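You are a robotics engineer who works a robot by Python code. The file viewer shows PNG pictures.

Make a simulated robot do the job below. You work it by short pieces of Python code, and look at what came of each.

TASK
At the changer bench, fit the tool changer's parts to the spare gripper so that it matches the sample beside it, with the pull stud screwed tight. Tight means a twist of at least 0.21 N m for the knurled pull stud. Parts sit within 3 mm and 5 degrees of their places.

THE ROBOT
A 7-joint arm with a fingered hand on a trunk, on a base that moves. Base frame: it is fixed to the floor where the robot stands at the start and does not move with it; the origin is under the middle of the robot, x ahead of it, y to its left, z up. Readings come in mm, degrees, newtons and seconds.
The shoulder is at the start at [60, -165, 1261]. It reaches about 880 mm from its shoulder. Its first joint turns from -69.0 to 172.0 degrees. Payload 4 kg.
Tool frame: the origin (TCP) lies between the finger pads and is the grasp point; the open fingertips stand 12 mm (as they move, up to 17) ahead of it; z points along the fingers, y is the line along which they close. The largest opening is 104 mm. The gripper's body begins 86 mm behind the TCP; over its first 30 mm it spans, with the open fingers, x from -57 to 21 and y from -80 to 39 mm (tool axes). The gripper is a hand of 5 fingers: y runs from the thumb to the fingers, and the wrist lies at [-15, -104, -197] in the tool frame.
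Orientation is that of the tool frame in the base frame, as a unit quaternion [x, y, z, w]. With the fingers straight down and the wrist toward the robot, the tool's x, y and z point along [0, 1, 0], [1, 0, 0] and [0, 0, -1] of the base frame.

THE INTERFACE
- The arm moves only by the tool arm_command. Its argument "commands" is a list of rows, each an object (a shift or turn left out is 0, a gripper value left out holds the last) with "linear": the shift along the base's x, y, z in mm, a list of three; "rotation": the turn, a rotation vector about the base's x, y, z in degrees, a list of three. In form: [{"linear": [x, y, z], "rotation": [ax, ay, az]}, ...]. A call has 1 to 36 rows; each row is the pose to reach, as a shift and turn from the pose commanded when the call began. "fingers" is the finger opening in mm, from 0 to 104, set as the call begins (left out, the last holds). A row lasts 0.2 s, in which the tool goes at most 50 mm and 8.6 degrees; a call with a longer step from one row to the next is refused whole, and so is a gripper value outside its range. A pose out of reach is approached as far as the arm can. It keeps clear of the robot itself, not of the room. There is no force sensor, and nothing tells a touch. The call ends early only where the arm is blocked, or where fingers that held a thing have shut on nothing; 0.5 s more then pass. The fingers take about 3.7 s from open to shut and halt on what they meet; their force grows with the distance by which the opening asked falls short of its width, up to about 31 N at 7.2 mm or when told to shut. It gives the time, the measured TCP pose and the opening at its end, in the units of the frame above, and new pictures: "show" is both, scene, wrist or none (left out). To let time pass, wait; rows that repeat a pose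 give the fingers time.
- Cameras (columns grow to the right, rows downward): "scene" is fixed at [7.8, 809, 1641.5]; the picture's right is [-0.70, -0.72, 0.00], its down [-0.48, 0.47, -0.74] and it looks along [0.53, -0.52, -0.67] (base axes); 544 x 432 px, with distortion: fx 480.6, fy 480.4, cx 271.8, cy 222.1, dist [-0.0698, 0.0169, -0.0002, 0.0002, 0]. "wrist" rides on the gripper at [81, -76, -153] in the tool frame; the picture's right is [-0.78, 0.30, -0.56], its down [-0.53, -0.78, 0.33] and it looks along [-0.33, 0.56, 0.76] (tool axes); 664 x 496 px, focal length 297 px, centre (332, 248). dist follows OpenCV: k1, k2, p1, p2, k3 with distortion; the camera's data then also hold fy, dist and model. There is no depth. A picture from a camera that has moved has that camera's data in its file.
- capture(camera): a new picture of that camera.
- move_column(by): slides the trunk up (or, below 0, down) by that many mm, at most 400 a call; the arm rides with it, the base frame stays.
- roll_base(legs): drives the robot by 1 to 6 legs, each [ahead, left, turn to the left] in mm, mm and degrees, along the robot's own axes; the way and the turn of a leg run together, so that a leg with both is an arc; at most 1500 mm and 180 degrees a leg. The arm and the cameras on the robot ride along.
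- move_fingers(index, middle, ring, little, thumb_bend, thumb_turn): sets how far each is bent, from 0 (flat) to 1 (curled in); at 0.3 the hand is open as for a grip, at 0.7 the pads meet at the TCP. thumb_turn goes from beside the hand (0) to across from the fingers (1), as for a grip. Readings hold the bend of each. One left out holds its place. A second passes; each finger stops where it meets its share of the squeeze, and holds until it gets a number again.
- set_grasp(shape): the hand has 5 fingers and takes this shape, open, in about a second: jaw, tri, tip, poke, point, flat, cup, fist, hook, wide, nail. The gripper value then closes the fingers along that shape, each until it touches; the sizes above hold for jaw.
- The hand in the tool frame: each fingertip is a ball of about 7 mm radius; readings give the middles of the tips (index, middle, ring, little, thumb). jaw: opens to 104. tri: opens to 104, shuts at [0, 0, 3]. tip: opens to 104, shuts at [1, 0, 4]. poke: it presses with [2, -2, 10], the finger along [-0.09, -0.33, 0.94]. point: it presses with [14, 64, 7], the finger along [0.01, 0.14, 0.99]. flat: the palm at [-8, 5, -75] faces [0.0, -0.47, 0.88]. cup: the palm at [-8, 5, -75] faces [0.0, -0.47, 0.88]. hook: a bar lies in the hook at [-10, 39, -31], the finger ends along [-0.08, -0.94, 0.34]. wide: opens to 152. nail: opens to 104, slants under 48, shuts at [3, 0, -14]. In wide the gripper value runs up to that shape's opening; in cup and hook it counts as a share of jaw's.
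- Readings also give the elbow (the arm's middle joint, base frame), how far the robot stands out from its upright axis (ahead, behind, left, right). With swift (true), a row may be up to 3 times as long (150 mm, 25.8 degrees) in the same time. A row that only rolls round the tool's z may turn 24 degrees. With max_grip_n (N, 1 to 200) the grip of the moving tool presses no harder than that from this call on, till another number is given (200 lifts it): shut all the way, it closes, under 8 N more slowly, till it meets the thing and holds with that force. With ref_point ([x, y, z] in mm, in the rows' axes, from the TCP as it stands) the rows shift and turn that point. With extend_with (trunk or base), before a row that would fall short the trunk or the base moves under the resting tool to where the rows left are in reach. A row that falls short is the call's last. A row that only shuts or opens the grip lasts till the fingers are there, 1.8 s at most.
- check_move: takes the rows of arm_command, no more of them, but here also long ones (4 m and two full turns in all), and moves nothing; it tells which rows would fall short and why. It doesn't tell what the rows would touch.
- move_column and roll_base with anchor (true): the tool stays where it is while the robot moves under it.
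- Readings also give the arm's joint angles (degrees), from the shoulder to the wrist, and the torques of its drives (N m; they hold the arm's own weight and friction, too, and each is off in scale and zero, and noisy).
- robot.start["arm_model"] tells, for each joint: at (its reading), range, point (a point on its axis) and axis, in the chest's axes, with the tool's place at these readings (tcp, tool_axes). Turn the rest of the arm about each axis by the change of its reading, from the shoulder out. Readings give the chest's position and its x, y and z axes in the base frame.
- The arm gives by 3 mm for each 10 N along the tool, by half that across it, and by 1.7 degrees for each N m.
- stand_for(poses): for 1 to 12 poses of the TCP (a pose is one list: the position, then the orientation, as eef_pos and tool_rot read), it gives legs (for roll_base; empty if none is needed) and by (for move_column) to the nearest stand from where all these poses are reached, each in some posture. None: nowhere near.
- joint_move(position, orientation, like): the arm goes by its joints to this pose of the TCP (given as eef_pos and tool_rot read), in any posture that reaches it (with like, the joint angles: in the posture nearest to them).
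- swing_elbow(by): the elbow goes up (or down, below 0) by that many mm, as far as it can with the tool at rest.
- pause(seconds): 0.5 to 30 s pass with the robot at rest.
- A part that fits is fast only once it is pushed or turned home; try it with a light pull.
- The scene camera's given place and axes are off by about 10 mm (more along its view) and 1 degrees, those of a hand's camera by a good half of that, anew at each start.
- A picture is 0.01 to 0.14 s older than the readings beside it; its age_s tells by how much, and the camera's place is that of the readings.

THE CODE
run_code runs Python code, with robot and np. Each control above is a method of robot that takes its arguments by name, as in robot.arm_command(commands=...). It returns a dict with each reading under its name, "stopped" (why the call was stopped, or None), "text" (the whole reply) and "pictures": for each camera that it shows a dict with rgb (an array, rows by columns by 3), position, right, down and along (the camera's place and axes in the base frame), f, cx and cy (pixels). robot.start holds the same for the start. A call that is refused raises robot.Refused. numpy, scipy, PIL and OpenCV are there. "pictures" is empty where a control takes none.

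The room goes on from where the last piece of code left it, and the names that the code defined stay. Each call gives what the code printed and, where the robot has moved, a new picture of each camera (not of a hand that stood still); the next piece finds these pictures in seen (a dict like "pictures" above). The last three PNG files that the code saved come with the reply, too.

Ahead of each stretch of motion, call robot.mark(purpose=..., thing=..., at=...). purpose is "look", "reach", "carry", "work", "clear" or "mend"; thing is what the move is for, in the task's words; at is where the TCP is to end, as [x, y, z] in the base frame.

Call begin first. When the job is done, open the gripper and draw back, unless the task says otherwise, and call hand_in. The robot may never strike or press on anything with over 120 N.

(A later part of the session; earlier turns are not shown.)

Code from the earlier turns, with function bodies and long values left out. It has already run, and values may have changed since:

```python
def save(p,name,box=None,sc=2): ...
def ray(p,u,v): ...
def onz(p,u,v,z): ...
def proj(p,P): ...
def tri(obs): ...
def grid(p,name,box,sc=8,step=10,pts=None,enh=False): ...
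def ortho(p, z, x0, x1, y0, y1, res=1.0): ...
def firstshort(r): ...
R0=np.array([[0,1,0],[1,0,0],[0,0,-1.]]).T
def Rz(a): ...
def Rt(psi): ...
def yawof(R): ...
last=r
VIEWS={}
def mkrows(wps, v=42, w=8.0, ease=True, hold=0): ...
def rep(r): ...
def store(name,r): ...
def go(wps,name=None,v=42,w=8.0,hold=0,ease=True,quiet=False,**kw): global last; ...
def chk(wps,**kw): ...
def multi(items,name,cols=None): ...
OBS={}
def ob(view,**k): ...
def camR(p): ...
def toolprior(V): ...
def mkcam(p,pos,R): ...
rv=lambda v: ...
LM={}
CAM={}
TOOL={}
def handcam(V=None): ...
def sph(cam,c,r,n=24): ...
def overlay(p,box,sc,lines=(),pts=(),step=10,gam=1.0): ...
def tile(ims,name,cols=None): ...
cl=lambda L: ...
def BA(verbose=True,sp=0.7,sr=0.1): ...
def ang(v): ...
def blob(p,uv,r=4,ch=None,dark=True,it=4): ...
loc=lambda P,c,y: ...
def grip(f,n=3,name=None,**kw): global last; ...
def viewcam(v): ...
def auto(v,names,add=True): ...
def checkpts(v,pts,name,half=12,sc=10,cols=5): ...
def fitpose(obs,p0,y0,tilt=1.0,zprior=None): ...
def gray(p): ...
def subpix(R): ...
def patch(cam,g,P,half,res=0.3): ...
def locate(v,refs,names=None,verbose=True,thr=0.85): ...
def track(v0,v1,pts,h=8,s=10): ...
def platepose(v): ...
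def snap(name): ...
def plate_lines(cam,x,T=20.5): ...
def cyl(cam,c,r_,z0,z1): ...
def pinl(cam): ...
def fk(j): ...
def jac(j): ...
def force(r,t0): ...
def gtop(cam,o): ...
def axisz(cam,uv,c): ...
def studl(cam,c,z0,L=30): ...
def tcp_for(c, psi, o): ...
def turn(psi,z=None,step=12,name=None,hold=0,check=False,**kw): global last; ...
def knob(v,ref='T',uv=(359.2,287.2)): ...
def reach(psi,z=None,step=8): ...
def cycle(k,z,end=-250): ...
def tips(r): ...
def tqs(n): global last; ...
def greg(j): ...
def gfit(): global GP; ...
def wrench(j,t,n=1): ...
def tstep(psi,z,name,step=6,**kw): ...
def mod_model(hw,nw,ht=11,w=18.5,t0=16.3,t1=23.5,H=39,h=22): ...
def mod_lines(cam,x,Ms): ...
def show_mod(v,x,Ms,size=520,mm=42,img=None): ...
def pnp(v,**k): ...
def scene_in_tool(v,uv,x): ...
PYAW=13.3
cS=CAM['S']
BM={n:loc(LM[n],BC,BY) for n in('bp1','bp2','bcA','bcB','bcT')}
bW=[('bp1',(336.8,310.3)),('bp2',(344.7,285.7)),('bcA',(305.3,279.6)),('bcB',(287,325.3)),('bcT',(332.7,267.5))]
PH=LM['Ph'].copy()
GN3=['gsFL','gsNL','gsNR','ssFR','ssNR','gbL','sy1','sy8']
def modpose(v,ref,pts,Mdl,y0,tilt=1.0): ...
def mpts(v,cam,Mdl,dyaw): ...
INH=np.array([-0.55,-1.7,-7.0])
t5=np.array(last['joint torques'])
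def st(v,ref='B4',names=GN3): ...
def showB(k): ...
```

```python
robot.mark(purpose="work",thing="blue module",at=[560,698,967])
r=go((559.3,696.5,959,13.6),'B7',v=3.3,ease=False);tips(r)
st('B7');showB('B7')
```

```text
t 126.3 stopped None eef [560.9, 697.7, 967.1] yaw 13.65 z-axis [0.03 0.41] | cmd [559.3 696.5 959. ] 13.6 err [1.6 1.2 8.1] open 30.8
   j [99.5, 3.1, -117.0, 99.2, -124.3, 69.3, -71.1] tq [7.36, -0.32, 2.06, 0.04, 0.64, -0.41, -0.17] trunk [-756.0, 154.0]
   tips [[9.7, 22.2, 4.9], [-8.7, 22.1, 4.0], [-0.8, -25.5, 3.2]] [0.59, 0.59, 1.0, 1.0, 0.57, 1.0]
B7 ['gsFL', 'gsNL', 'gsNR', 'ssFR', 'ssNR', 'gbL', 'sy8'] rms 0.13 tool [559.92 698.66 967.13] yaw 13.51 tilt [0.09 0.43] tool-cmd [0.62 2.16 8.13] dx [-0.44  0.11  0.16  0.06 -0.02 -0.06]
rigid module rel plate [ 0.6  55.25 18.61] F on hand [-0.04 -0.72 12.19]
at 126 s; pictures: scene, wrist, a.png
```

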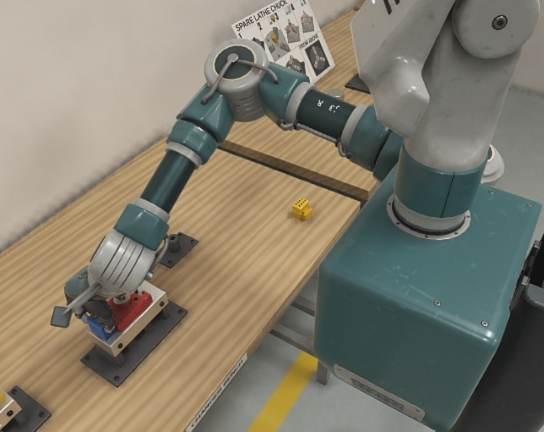

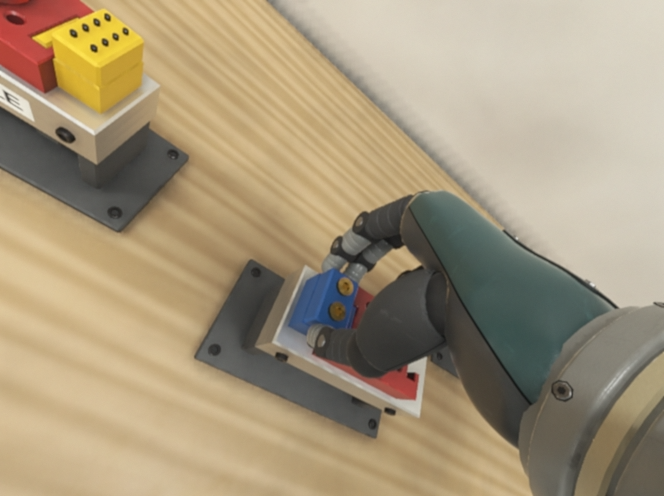

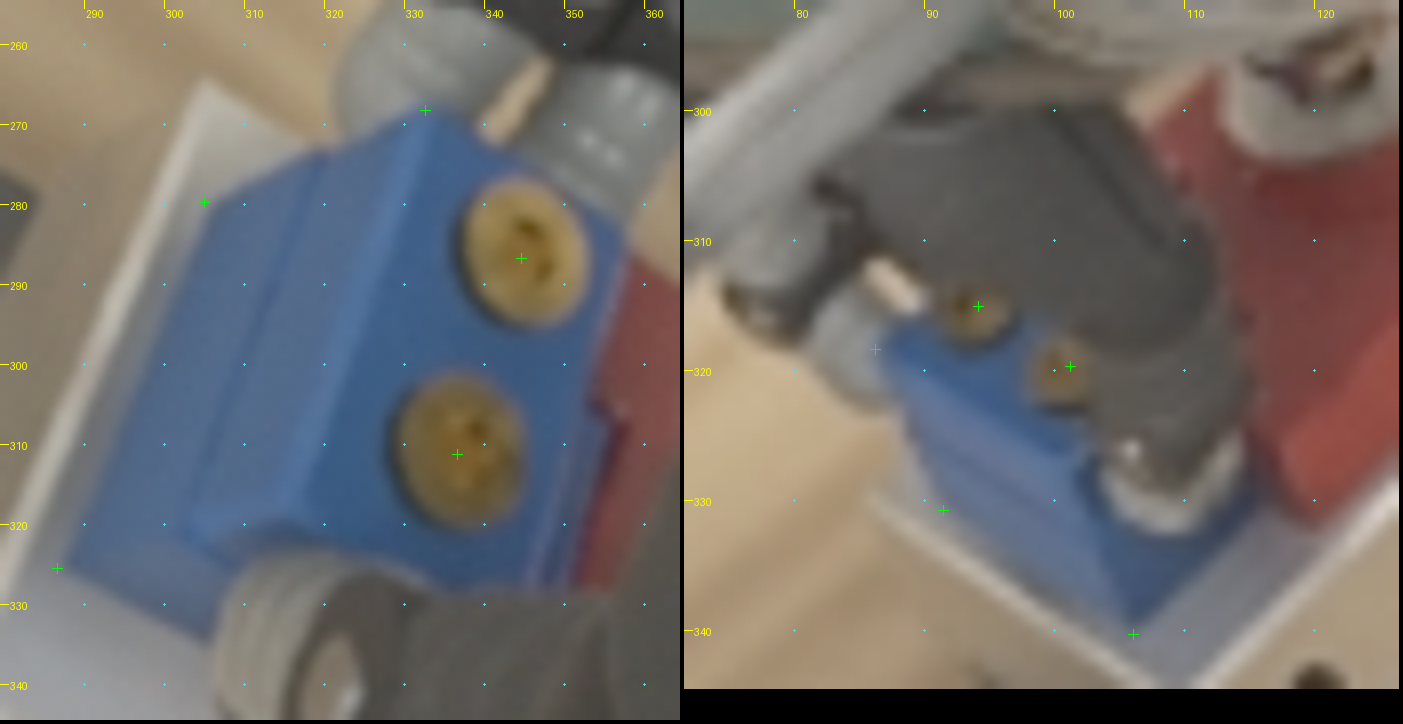

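```python
r=go((559.3,696.8,970.5,13.6),'B8',v=3.5,ease=False);tips(r)
st('B8');showB('B8')
```

```text
t 127.4 stopped None eef [558.7, 696.9, 969.2] yaw 13.81 z-axis [-0.27  0.21] | cmd [559.3 696.8 970.5] 13.6 err [-0.6  0.1 -1.3] open 30.0
   j [100.1, 3.4, -116.6, 100.0, -123.5, 69.7, -71.4] tq [12.74, 0.32, 7.12, -0.23, -0.39, 0.03, 0.12] trunk [-756.0, 154.0]
   tips [[9.7, 22.2, 4.9], [-7.9, 22.2, 3.7], [0.9, -25.5, 3.5]] [0.59, 0.59, 1.0, 1.0, 0.57, 1.0]
B8 ['gsFL', 'gsNL', 'gsNR', 'ssFR', 'ssNR', 'gbL', 'sy8'] rms 0.08 tool [559.11 698.11 970.26] yaw 13.65 tilt [-0.24  0.12] tool-cmd [-0.19  1.31 -0.24] dx [ 0.2   0.4   0.8   0.01  0.02 -0.11]
rigid module rel plate [-0.26 54.92 21.76] F on hand [ 2.24  0.33 -2.32]
at 127 s; pictures: scene, wrist, a.png
```

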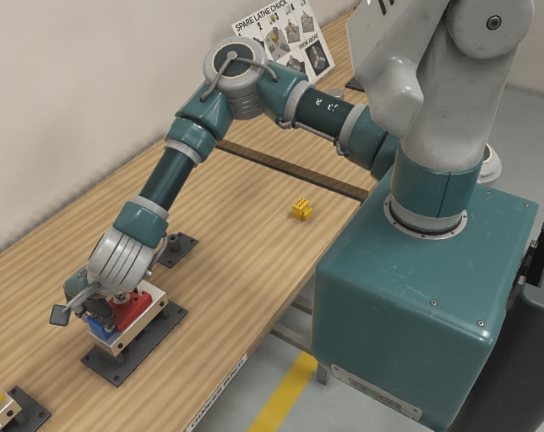

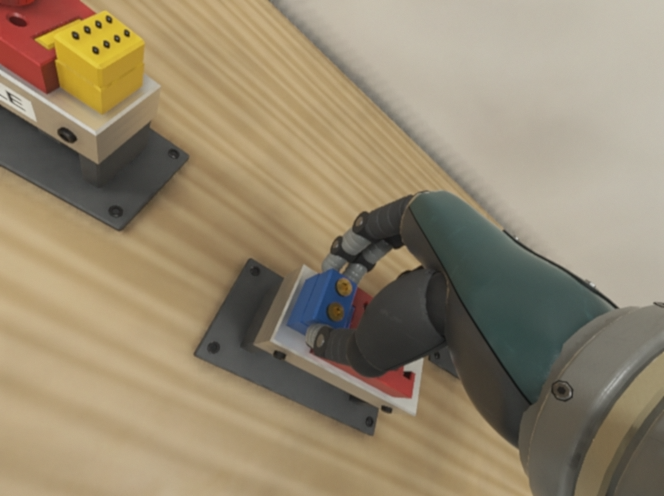

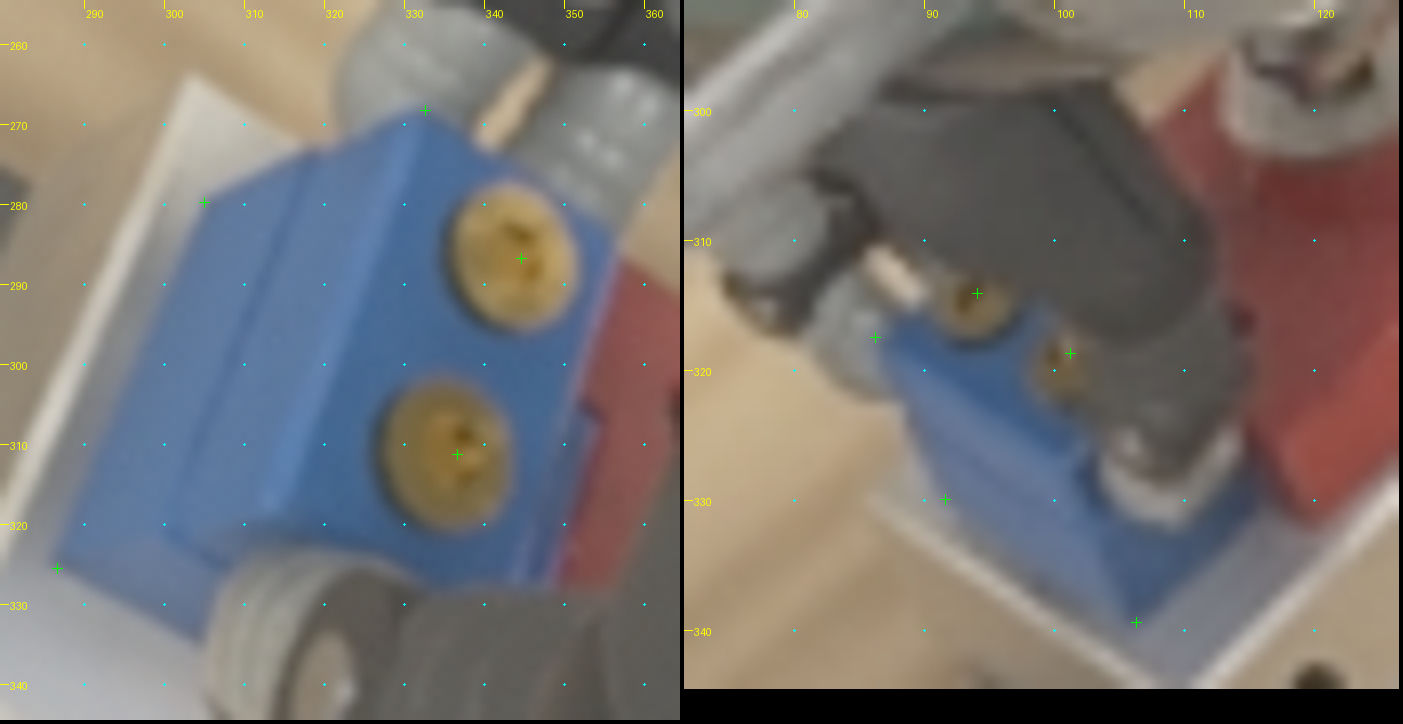

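```python
r=go((559.3,696.8,974,13.6),'B9',v=2,ease=False);tips(r)
st('B9');showB('B9')
```

```text
t 128.4 stopped None eef [559.7, 697.5, 974.6] yaw 13.81 z-axis [-0.27  0.21] | cmd [559.3 696.8 974. ] 13.6 err [0.4 0.7 0.6] open 30.0
   j [100.5, 3.6, -116.3, 100.1, -123.1, 69.7, -71.7] tq [12.07, 0.95, 6.42, -1.05, -0.56, 0.16, 0.09] trunk [-756.0, 154.0]
   tips [[9.7, 22.2, 4.9], [-9.2, 22.6, 4.7], [0.9, -25.6, 3.3]] [0.59, 0.59, 1.0, 1.0, 0.57, 1.0]
B9 ['gsFL', 'gsNL', 'gsNR', 'ssFR', 'ssNR', 'gbL', 'sy8'] rms 0.08 tool [559.61 698.03 974.9 ] yaw 13.67 tilt [-0.27  0.19] tool-cmd [0.31 1.23 0.9 ] dx [ 0.05  0.16  0.6  -0.02 -0.02 -0.07]
rigid module rel plate [ 0.21 54.72 26.4 ] F on hand [-0.16 -0.49  0.46]
at 128 s; pictures: scene, wrist, a.png
```

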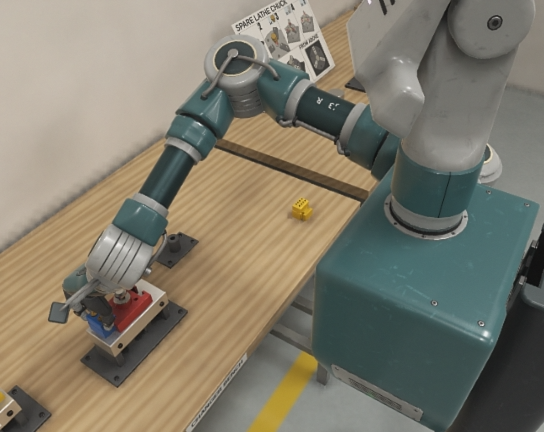

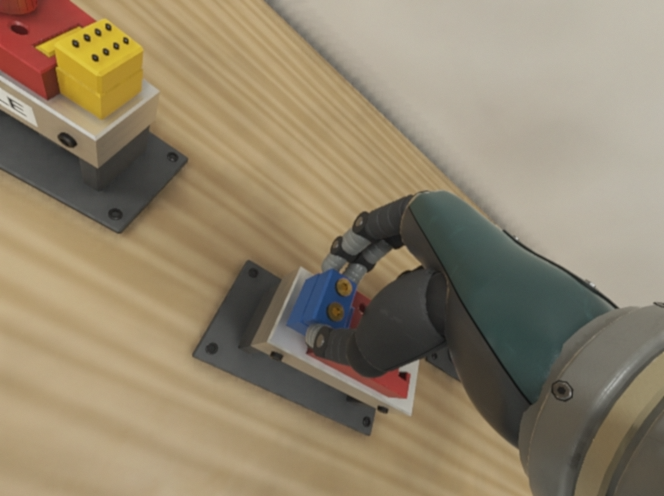

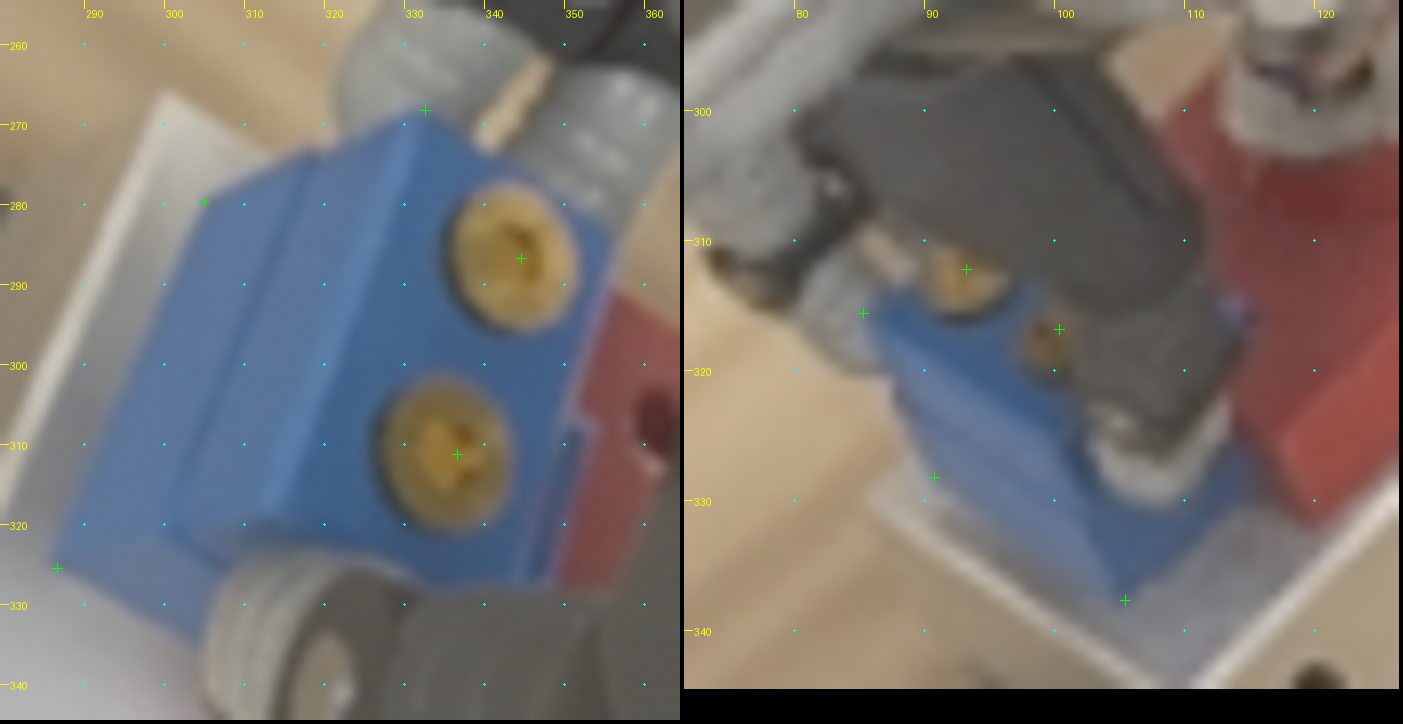

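```python
robot.mark(purpose="mend",thing="blue module",at=[560,698,967])
INH=np.array([-0.55,-1.7,-6.0])
r=go((559.2,696.6,995,13.5),'B10',v=7,ease=False)
st('B10');showB('B10')
```

```text
t 129.4 stopped None eef [560.1, 696.7, 996.3] yaw 13.81 z-axis [-0.27  0.21] | cmd [559.2 696.6 995. ] 13.5 err [0.9 0.1 1.3] open 30.0
   j [102.7, 4.2, -114.6, 100.9, -120.6, 70.7, -73.2] tq [12.49, 1.18, 6.6, -1.46, -0.46, 0.1, -0.06] trunk [-756.0, 154.0]
B10 ['gsFL', 'gsNL', 'gsNR', 'ssFR', 'ssNR', 'gbL', 'sy1', 'sy8'] rms 0.07 tool [559.53 698.46 996.61] yaw 13.63 tilt [-0.23  0.15] tool-cmd [0.33 1.86 1.61] dx [-0.14  0.56  0.78  0.01 -0.01 -0.06]
rigid module rel plate [ 0.22 55.17 47.11] F on hand [-0.75 -0.65 -0.1 ]
at 129 s; pictures: scene, wrist, a.png
```

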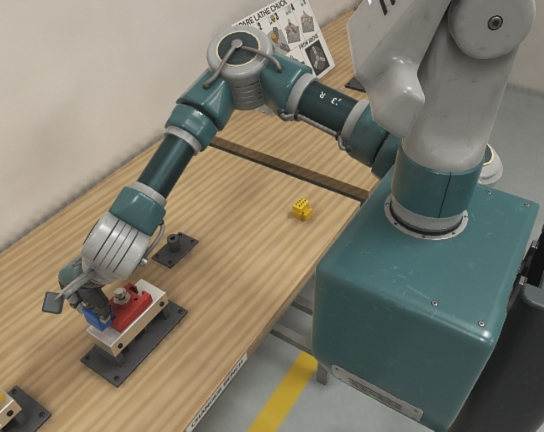

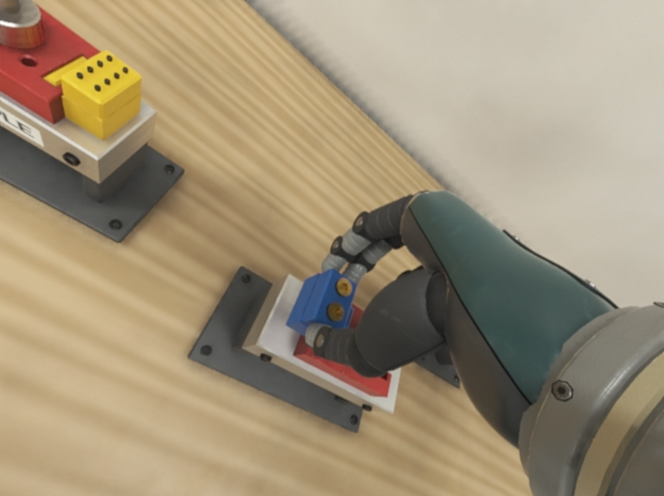

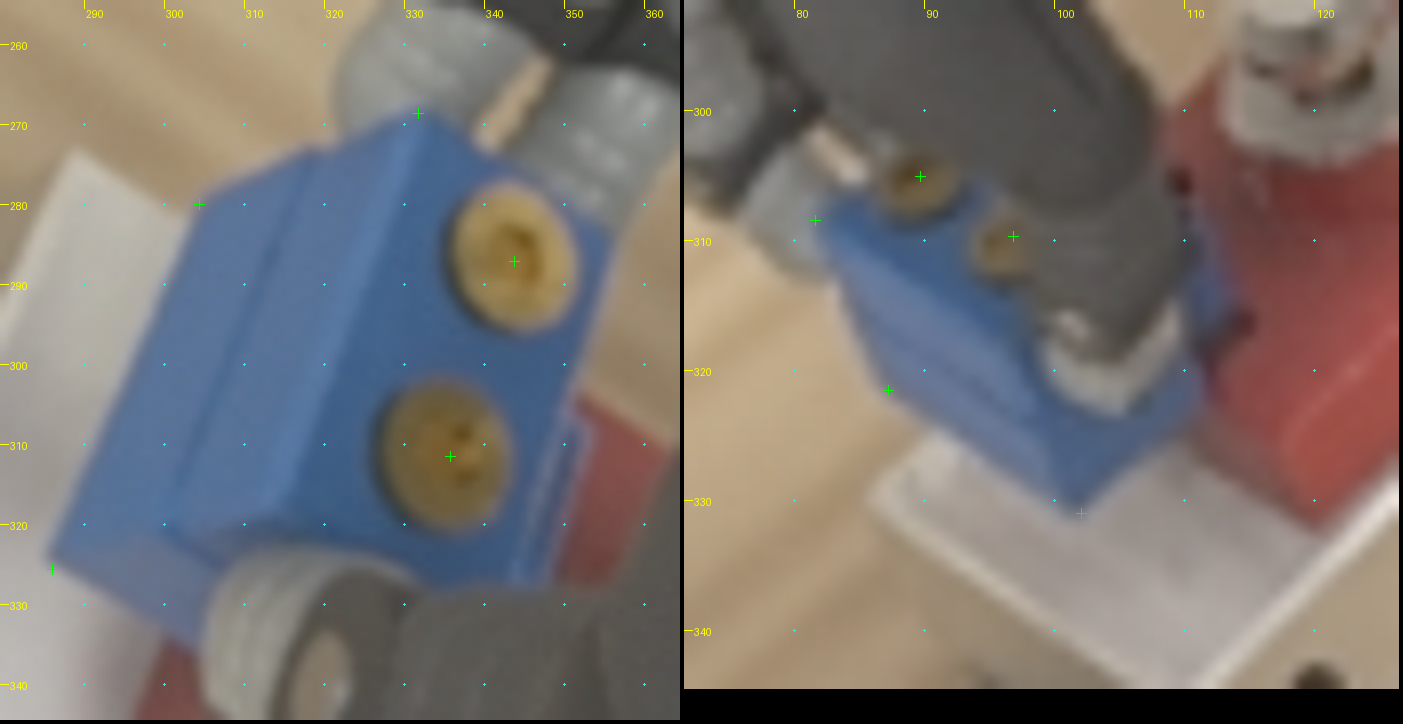

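```python
r=go([(559.25,695.9,991,13.5),(559.25,696.0,983,13.5)],'B11',v=2.5,ease=False)
st('B11')
if force(last,t5)[2]<3 and TOOL['B11'][0][2]<985.5:
    r=go((559.25,696.2,969.8,13.5),'B12',v=3.3,ease=False);st('B12');showB('B12')
else: showB('B11')
```

```text
t 131.0 stopped None eef [559.3, 695.2, 984.0] yaw 13.81 z-axis [-0.27  0.21] | cmd [559.25 696.   983.  ] 13.5 err [ 0.05 -0.8   1.  ] open 30.0
   j [101.4, 4.0, -115.6, 100.6, -122.2, 70.2, -72.3] tq [12.32, 1.05, 6.31, -1.13, -0.57, 0.2, 0.04] trunk [-756.0, 154.0]
B11 ['gsFL', 'gsNL', 'gsNR', 'ssFR', 'ssNR', 'gbL', 'sy1', 'sy8'] rms 0.14 tool [559.22 697.39 983.86] yaw 13.66 tilt [-0.26  0.17] tool-cmd [-0.03  1.39  0.86] dx [ 0.23  1.09 -0.05  0.02  0.   -0.07]
rigid module rel plate [-0.32 54.19 34.35] F on hand [-0.31 -0.18  0.13]
t 132.1 stopped None eef [559.4, 697.0, 970.2] yaw 13.81 z-axis [-0.27  0.21] | cmd [559.25 696.2  969.8 ] 13.5 err [0.15 0.8  0.4 ] open 30.1
   j [100.1, 3.6, -116.6, 100.2, -123.7, 69.7, -71.3] tq [12.16, 0.16, 5.98, -0.8, -0.28, 0.18, 0.0] trunk [-756.0, 154.0]
B12 ['gsFL', 'gsNL', 'gsNR', 'ssFR', 'ssNR', 'gbL', 'sy8'] rms 0.11 tool [559.01 697.04 970.34] yaw 13.66 tilt [-0.25  0.16] tool-cmd [-0.24  0.84  0.54] dx [-0.21 -0.43 -0.12  0.02 -0.01 -0.1 ]
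rigid module rel plate [-0.61 53.9  20.83] F on hand [ 0.61 -0.41  0.64]
at 132 s; pictures: scene, wrist, a.png
```

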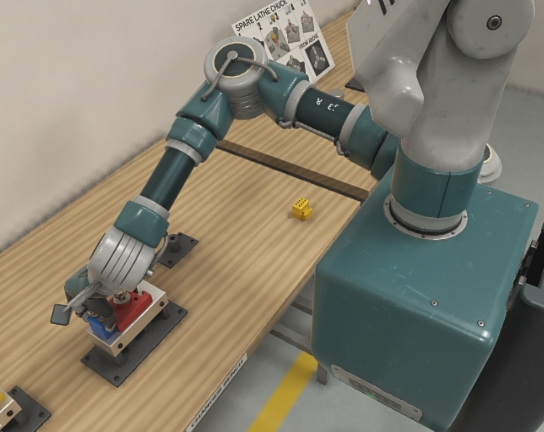

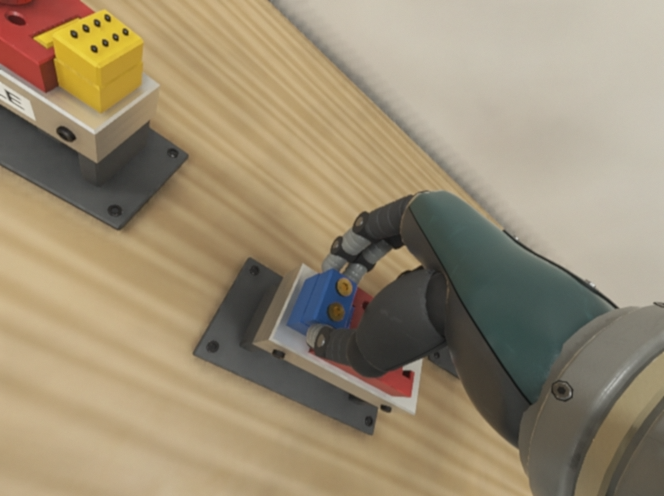

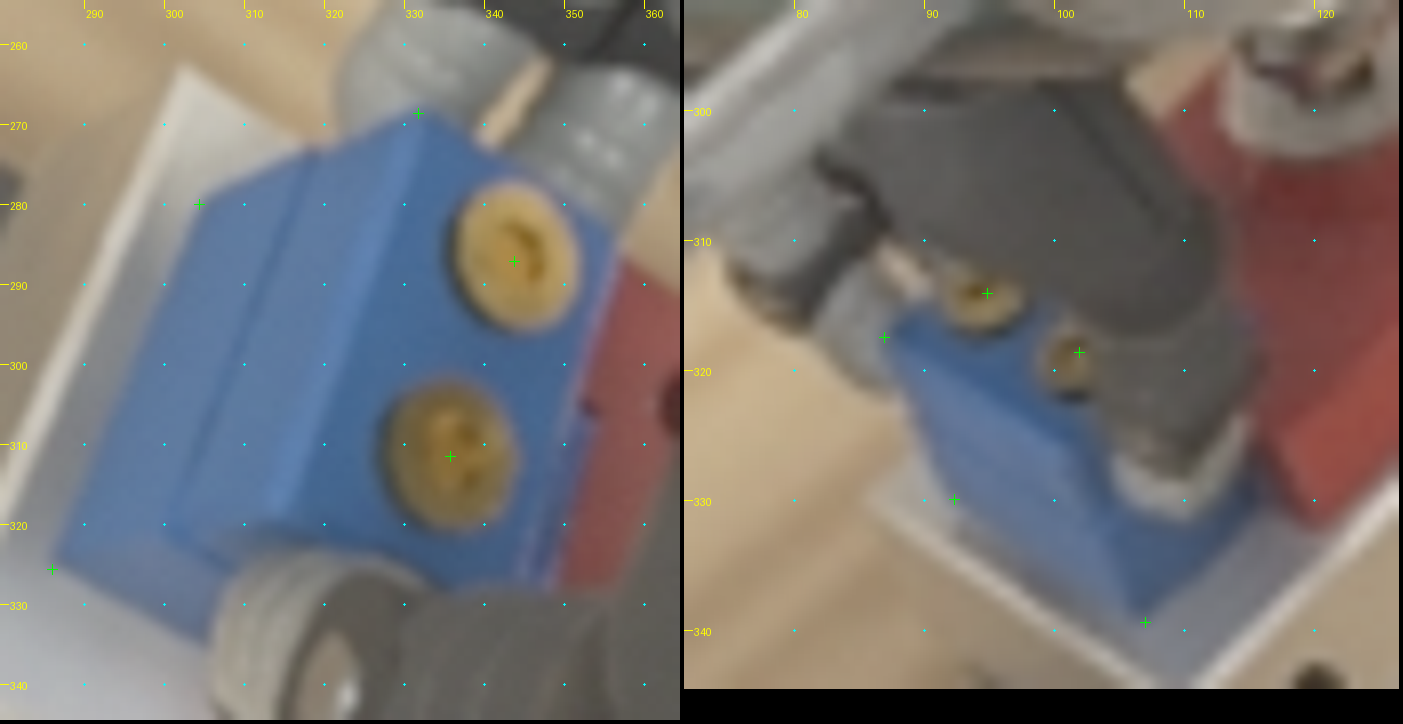

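```python
robot.mark(purpose="work",thing="blue module",at=[560,698,966])
r=go((559.1,696.2,955,13.5),'B13',v=2.5,ease=False,fingers=21,max_grip_n=200);tips(r)
st('B13');showB('B13')
```

```text
t 133.7 stopped None eef [559.2, 699.2, 967.8] yaw 13.65 z-axis [0.1 0.5] | cmd [559.1 696.2 955. ] 13.5 err [ 0.1  3.  12.8] open 27.6
   j [99.3, 3.2, -116.8, 99.1, -124.5, 69.2, -71.3] tq [5.48, -0.21, 0.3, -0.21, 0.75, -0.16, -0.23] trunk [-756.0, 154.0]
   tips [[9.7, 21.5, 4.1], [-8.4, 20.5, 3.6], [0.4, -24.9, 3.0]] [0.59, 0.6, 1.0, 1.0, 0.56, 1.0]
B13 ['gsFL', 'gsNL', 'gsNR', 'ssFR', 'ssNR', 'gbL', 'sy8'] rms 0.16 tool [559.28 698.46 967.07] yaw 13.60 tilt [0.07 0.55] tool-cmd [ 0.18  2.26 12.07] dx [-0.22 -0.15  0.07  0.05  0.   -0.04]
rigid module rel plate [-0.07 55.19 17.55] F on hand [-1.62 -1.09 17.38]
at 134 s; pictures: scene, wrist, a.png
```

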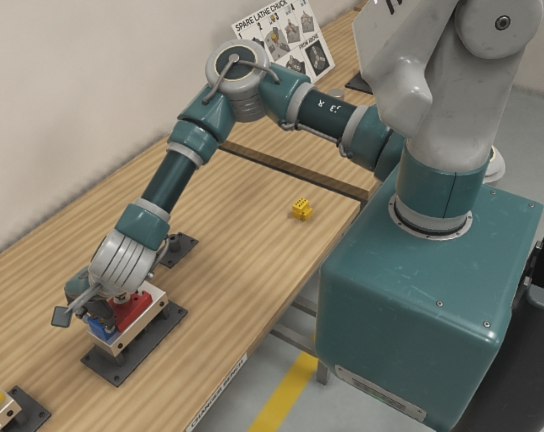

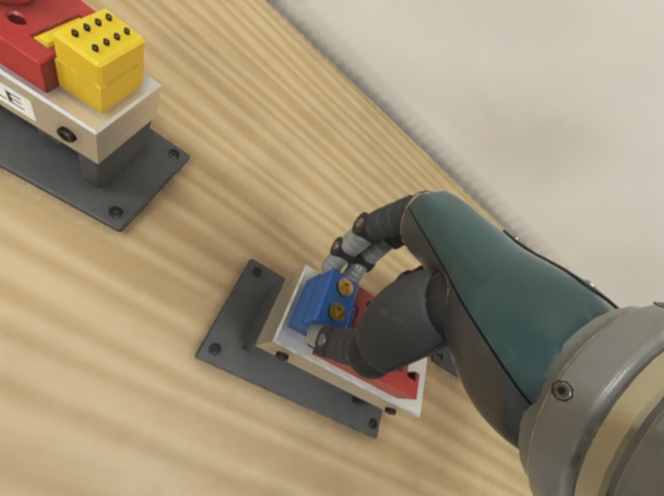

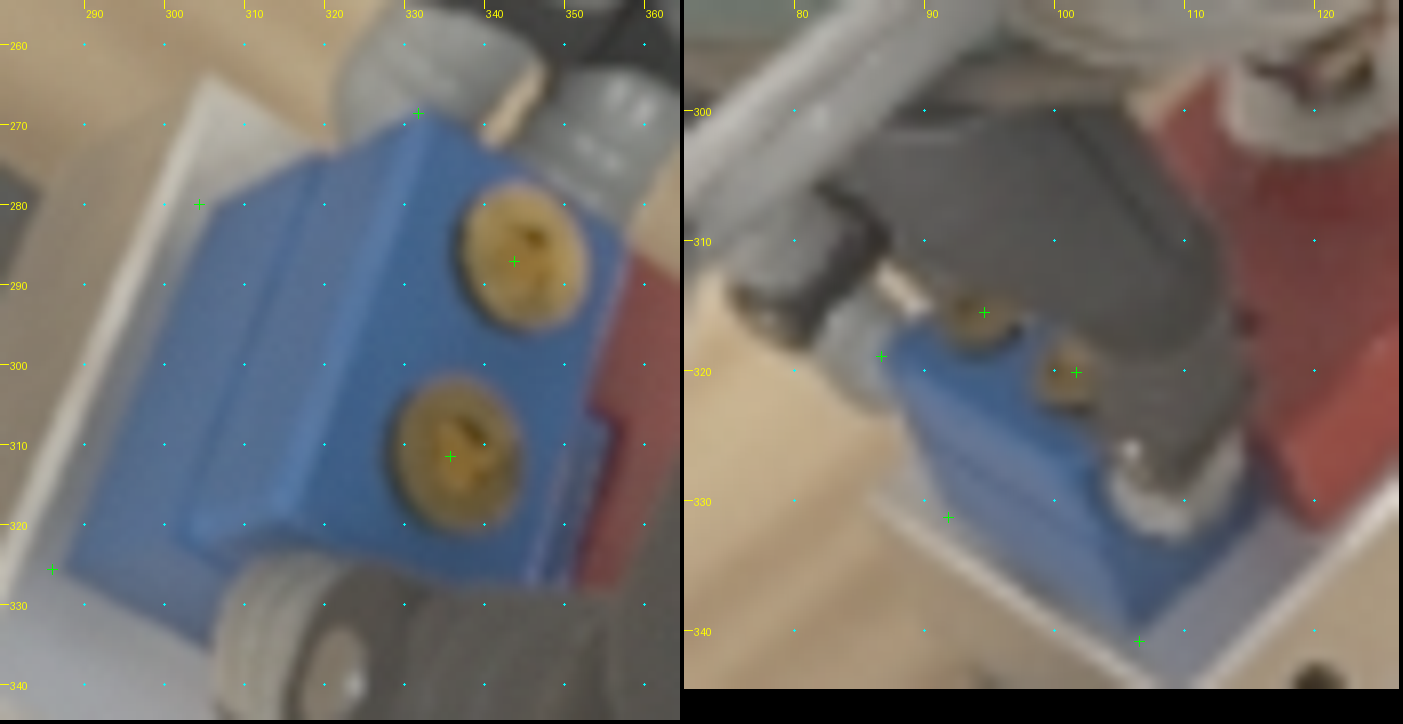

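```python
YC=(LM['y1']+LM['y8'])/2;YY=ang(LM['y4']-LM['y1'])+90;print(YC,YY)
wp=[(559.5,696.5,1010,12),(563,620,1040,-3),(586,230,985,-68),(YC[0],YC[1],922,YY-270)]
if chk(wp+[(YC[0],YC[1],884,YY-270)]):
    robot.mark(purpose="clear",thing="blue module",at=[560,697,1010])
    r=go((559.3,696.6,965.5,13.5),v=6,ease=False)
    r=grip(54,1,'B14')
    robot.mark(purpose="reach",thing="yellow module",at=[590,158,884])
    r=go(wp,'Y1',v=42)
    locate('Y1',['D','C'],names=['y1','y4','y6','y8'],thr=.7)
    MY=mod_model(15.5,8.3,12,19,17.8,24.9,37.5,21)
    xy=np.r_[YC-[0,0,1.3],YY,0,0]
    tile([show_mod('Y1',xy,MY,700),overlay(VIEWS['Y1']['scene'],(80,275,170,350),9,gam=.8)],'a.png')
```

```text
[590.01 158.33 889.51] 189.70124537547503
18 every row is in reach
t 134.6 stopped None eef [558.5, 699.2, 968.9] yaw 13.65 z-axis [-0.27  0.21] | cmd [559.3 696.6 965.5] 13.5 err [-0.8  2.6  3.4] open 26.9
   j [99.7, 3.4, -116.6, 99.6, -123.9, 69.5, -71.4] tq [11.58, 0.9, 5.03, -0.63, -0.2, 0.29, -0.08] trunk [-756.0, 154.0]
t 136.2 stopped None eef [558.7, 697.7, 965.7] yaw 13.65 z-axis [-0.18  0.14] | cmd [559.3 696.6 965.5] 13.5 err [-0.6  1.1  0.2] open 54.6
   j [99.5, 3.3, -116.8, 99.7, -124.1, 69.6, -71.2] tq [12.47, 0.41, 6.33, -1.01, -0.5, 0.2, -0.02] trunk [-756.0, 154.0]
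   tips [[8.7, 34.5, 4.4], [-9.2, 34.4, 3.7], [-0.4, -35.4, 3.0]] [0.49, 0.49, 0.95, 0.96, 0.49, 1.0]
t 139.8 stopped None eef [590.6, 156.5, 922.3] yaw -80.36 z-axis [-0.14  0.33] | cmd [590.01 158.33 922.  ] -80.3 err [ 0.59 -1.83  0.3 ] open 54.5
   j [97.4, 69.6, -124.7, 113.5, -122.7, 92.6, -36.4] tq [8.14, -0.92, 5.59, 0.39, -0.35, 0.49, -0.02] trunk [-756.0, 154.0]
Y1 ['y1', 'y4', 'y6', 'y8'] rms 0.13 tool [590.4  158.19 921.98] yaw -80.41 tilt [-0.15  0.34] tool-cmd [ 0.39 -0.14 -0.02] dx [ 0.29  0.88  0.   -0.   -0.    0.  ]
at 140 s; pictures: scene, wrist, a.png
```

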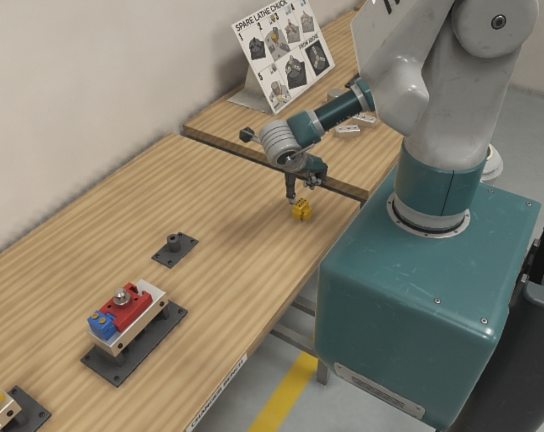

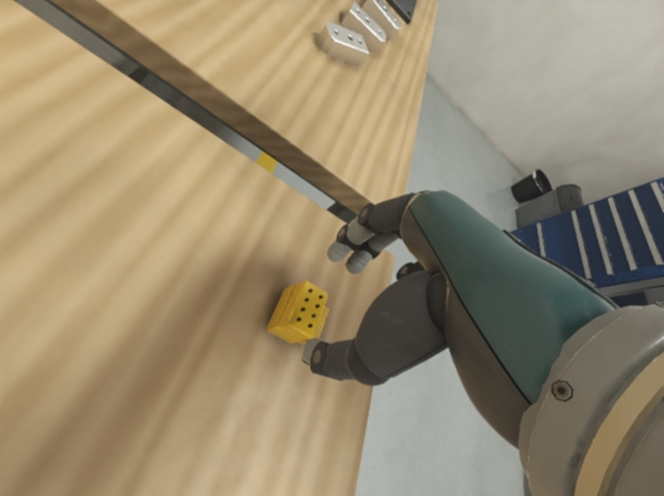

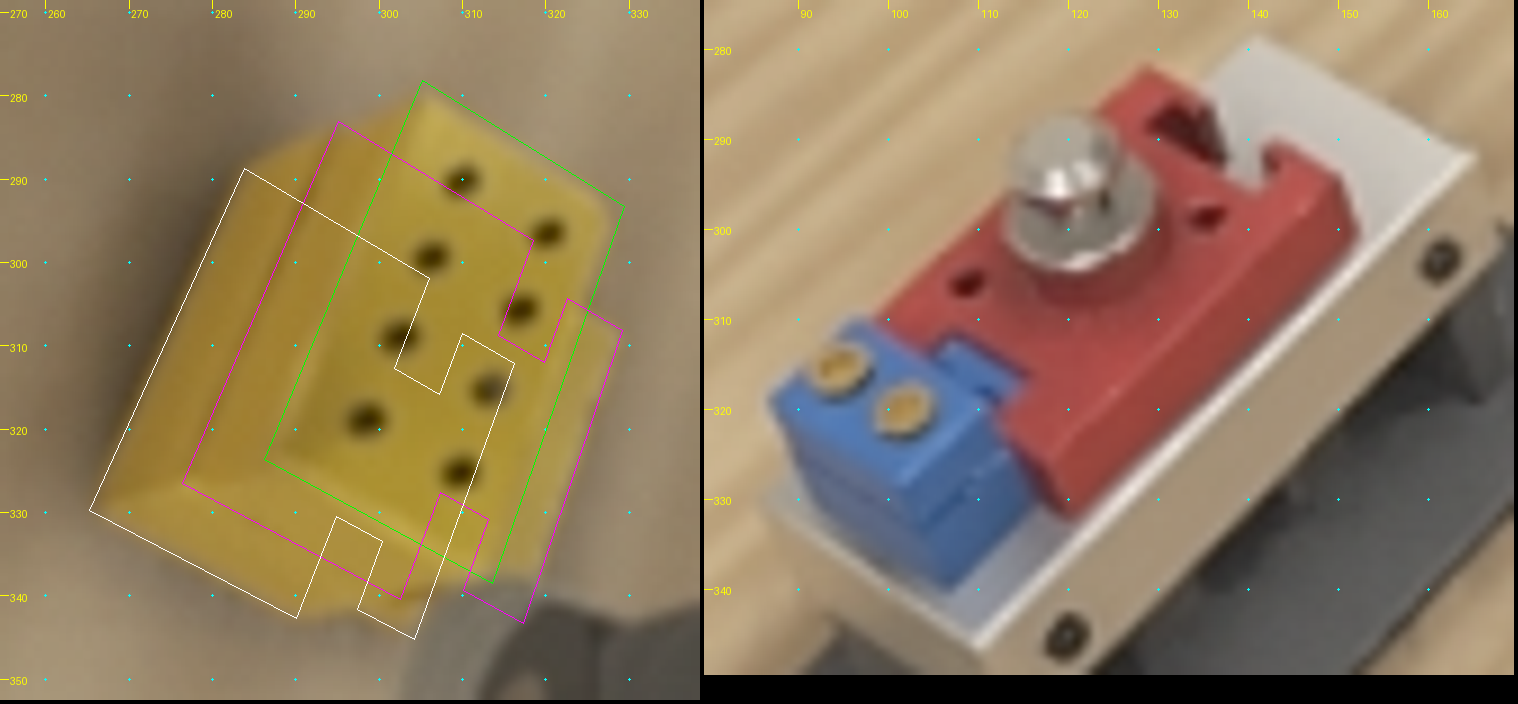

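```python
r=go((589.9,157.5,884,YY-270),'Y2',v=16)
locate('Y2',['Y1'],names=['y1','y4','y6','y8'],thr=.7)
p,R=TOOL['Y2'];print('module in tool',R.T@(YC-p))
tile([show_mod('Y2',xy,MY,700)],'a.png')
```

```text
t 141.1 stopped None eef [589.2, 158.1, 884.2] yaw -80.24 z-axis [-0.14  0.33] | cmd [589.9 157.5 884. ] -80.3 err [-0.7  0.6  0.2] open 54.5
   j [91.7, 67.7, -124.0, 110.9, -125.0, 89.3, -34.0] tq [7.78, 0.08, 5.34, 0.47, -0.38, 0.44, 0.05] trunk [-756.0, 154.0]
Y2 ['y1', 'y4', 'y6', 'y8'] rms 0.05 tool [589.98 158.89 884.4 ] yaw -80.28 tilt [-0.15  0.39] tool-cmd [0.08 1.39 0.4 ] dx [-0.39  0.24  0.26 -0.    0.    0.  ]
module in tool [-0.07  0.52 -5.11]
at 141 s; pictures: scene, wrist, a.png
```

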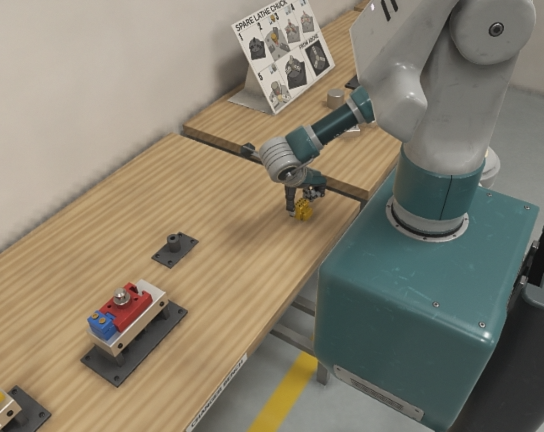

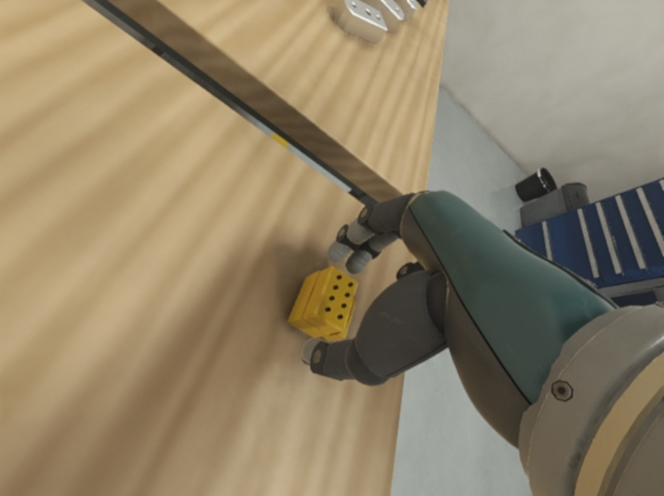

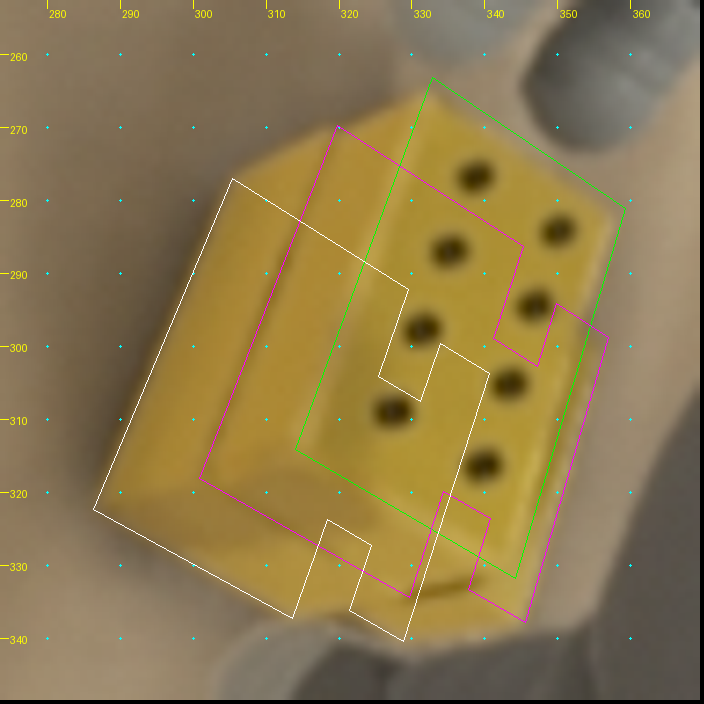

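```python
r=grip(23,1,'Y3',max_grip_n=22)
YP0=[(350.2,284.2),(346.8,294.4),(343.4,305.1),(339.8,316.4),(338.8,276.8),(335.2,286.9),(331.3,297.7),(327.3,309)]
p2=[blob(VIEWS['Y2'],uv,4.5,0) for uv in YP0]
YM=[loc(onz(CAM['Y2'],*uv,YC[2]),YC,YY) for uv in p2];print(np.array(YM))
p3=[blob(VIEWS['Y3'],np.array(uv)+(0,2),4.5,0,it=8) for uv in YP0];print(np.array(p3)-p2)
tile([overlay(VIEWS['Y3'],(275,240,385,360),8,pts=p3,gam=.7)],'a.png')
```

```text
t 142.4 stopped None eef [589.0, 157.9, 883.9] yaw -80.24 z-axis [-0.14  0.33] | cmd [589.9 157.5 884. ] -80.3 err [-0.9  0.4 -0.1] open 32.2
   j [91.6, 67.7, -124.1, 110.8, -125.1, 89.2, -34.0] tq [8.16, -0.54, 5.72, 0.44, -0.31, 0.5, 0.0] trunk [-751.0, 159.0]
   tips [[7.8, 22.1, 4.1], [-9.2, 24.1, 3.4], [0.2, -23.8, 2.6]] [0.58, 0.58, 0.98, 0.99, 0.58, 1.0]
[[  4.91  11.85   0.  ]
 [  4.94   3.87   0.  ]
 [  4.85  -4.2    0.  ]
 [  4.78 -12.2    0.  ]
 [ -5.09  11.78   0.  ]
 [ -5.11   3.84   0.  ]
 [ -5.15  -4.2    0.  ]
 [ -5.31 -12.21   0.  ]]
[[ 0.23  0.81]
 [ 0.29  0.89]
 [ 0.45  0.96]
 [ 0.6   1.21]
 [-0.    0.95]
 [ 0.19  1.04]
 [ 0.19  1.26]
 [ 0.62  1.45]]
at 142 s; pictures: scene, wrist, a.png
```

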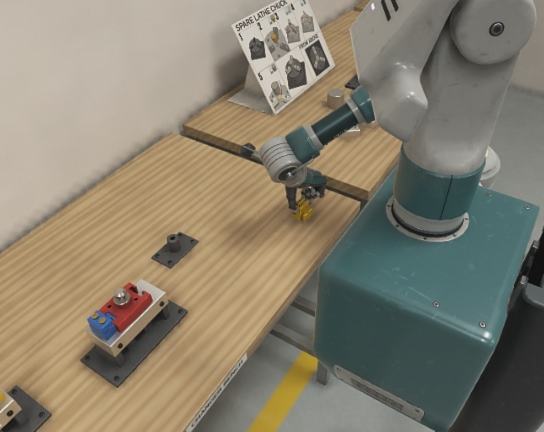

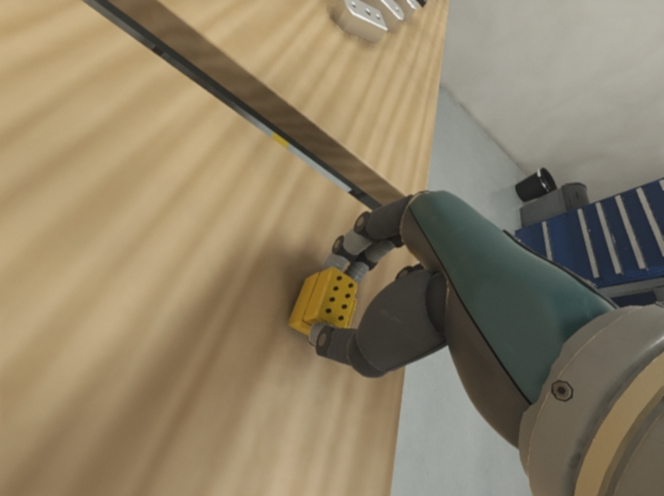

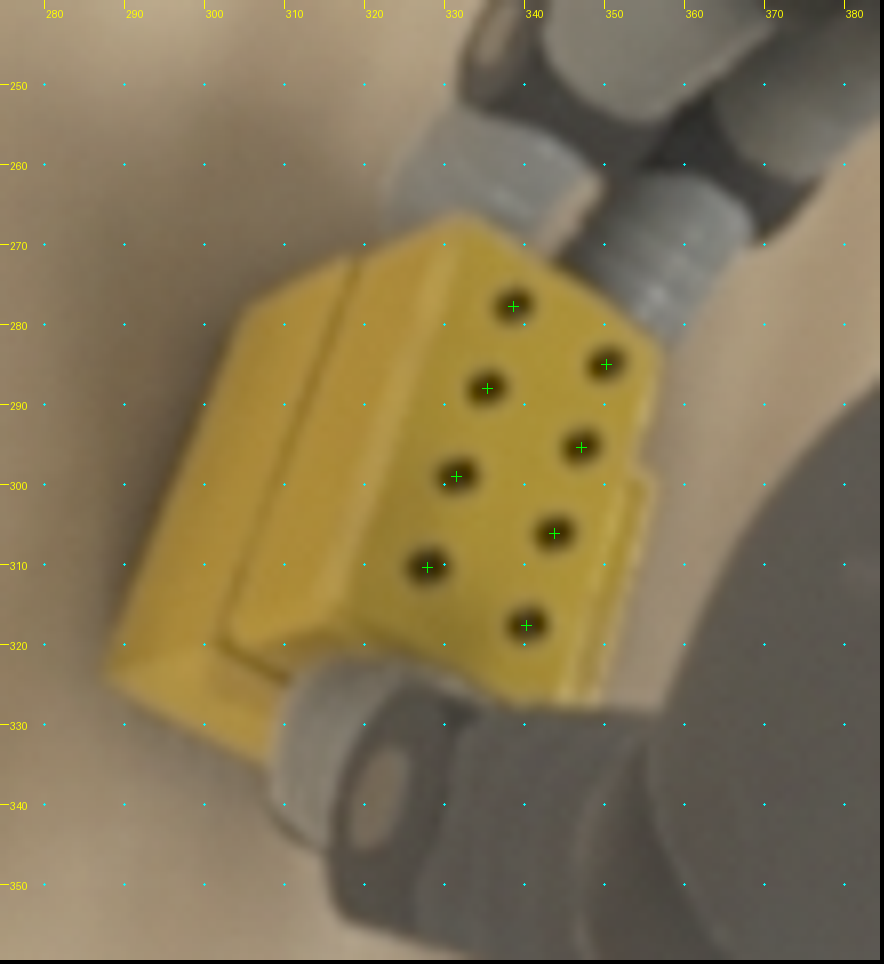

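```python
YM=[np.array([a,b,0.]) for a in(5,-5) for b in(12,4,-4,-12)]
SY=PH+Rz(PYAW)@[0,-54.6,0]
t=tcp_for([SY[0],SY[1],1001],PYAW-180,[-0.6,-0.1,-5.1]);print(t)
wp=[(590,166,925,-84),(587,400,1005,-128),(584,560,1018,-160),t]
if chk(wp+[t-[0,0,40,0]]):
    robot.mark(purpose="carry",thing="yellow module",at=[583,590,968])
    r=go(wp,'Y4',v=40);tips(r)
    t5=np.array(r['joint torques'])
    locate('Y4',['U','B1'],names=['gsFL','gsNR','gsFR','tsNL','tsNR','tsFR','PNR'],thr=.7)
    Y4=VIEWS['Y4']
    p4=[blob(Y4,uv,4.5,0,it=8) for uv in p3];print(np.array(p4)-p3)
    xs=np.r_[PH+[0,0,.3],PYAW,0,0]
    tile([overlay(Y4,(265,240,395,370),7,plate_lines(CAM['Y4'],xs),pts=p4,gam=.7),overlay(Y4['scene'],(100,245,180,325),9,gam=.7)],'a.png')
```

```text
[ 583.11  590.03  995.9  -166.7 ]
14 every row is in reach
t 145.6 stopped None eef [583.6, 591.6, 994.6] yaw -166.76 z-axis [ 0.02 -0.16] | cmd [583.11 590.03 995.9 ] -166.7 err [ 0.49  1.57 -1.3 ] open 31.3
   j [93.3, 6.7, -109.4, 59.8, -49.3, 99.6, 49.4] tq [15.08, 0.54, 6.01, -1.08, 0.42, 0.37, -0.06] trunk [-751.0, 159.0]
   tips [[7.8, 22.1, 4.1], [-9.2, 24.1, 3.4], [0.2, -23.8, 2.6]] [0.58, 0.58, 1.0, 1.0, 0.58, 1.0]
Y4 ['gsFL', 'gsFR', 'tsNL'] rms 0.20 tool [584.14 591.07 994.26] yaw -166.95 tilt [ 0.04 -0.08] tool-cmd [ 1.03  1.04 -1.64] dx [-0.1  -0.1  -0.26 -0.    0.01 -0.17]
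[[-0.24  0.68]
 [ 0.03  0.41]
 [ 0.13  0.53]
 [ 0.05  0.55]
 [ 0.05  0.52]
 [ 0.09  0.45]
 [ 0.15  0.38]
 [ 0.07  0.53]]
at 146 s; pictures: scene, wrist, a.png
```

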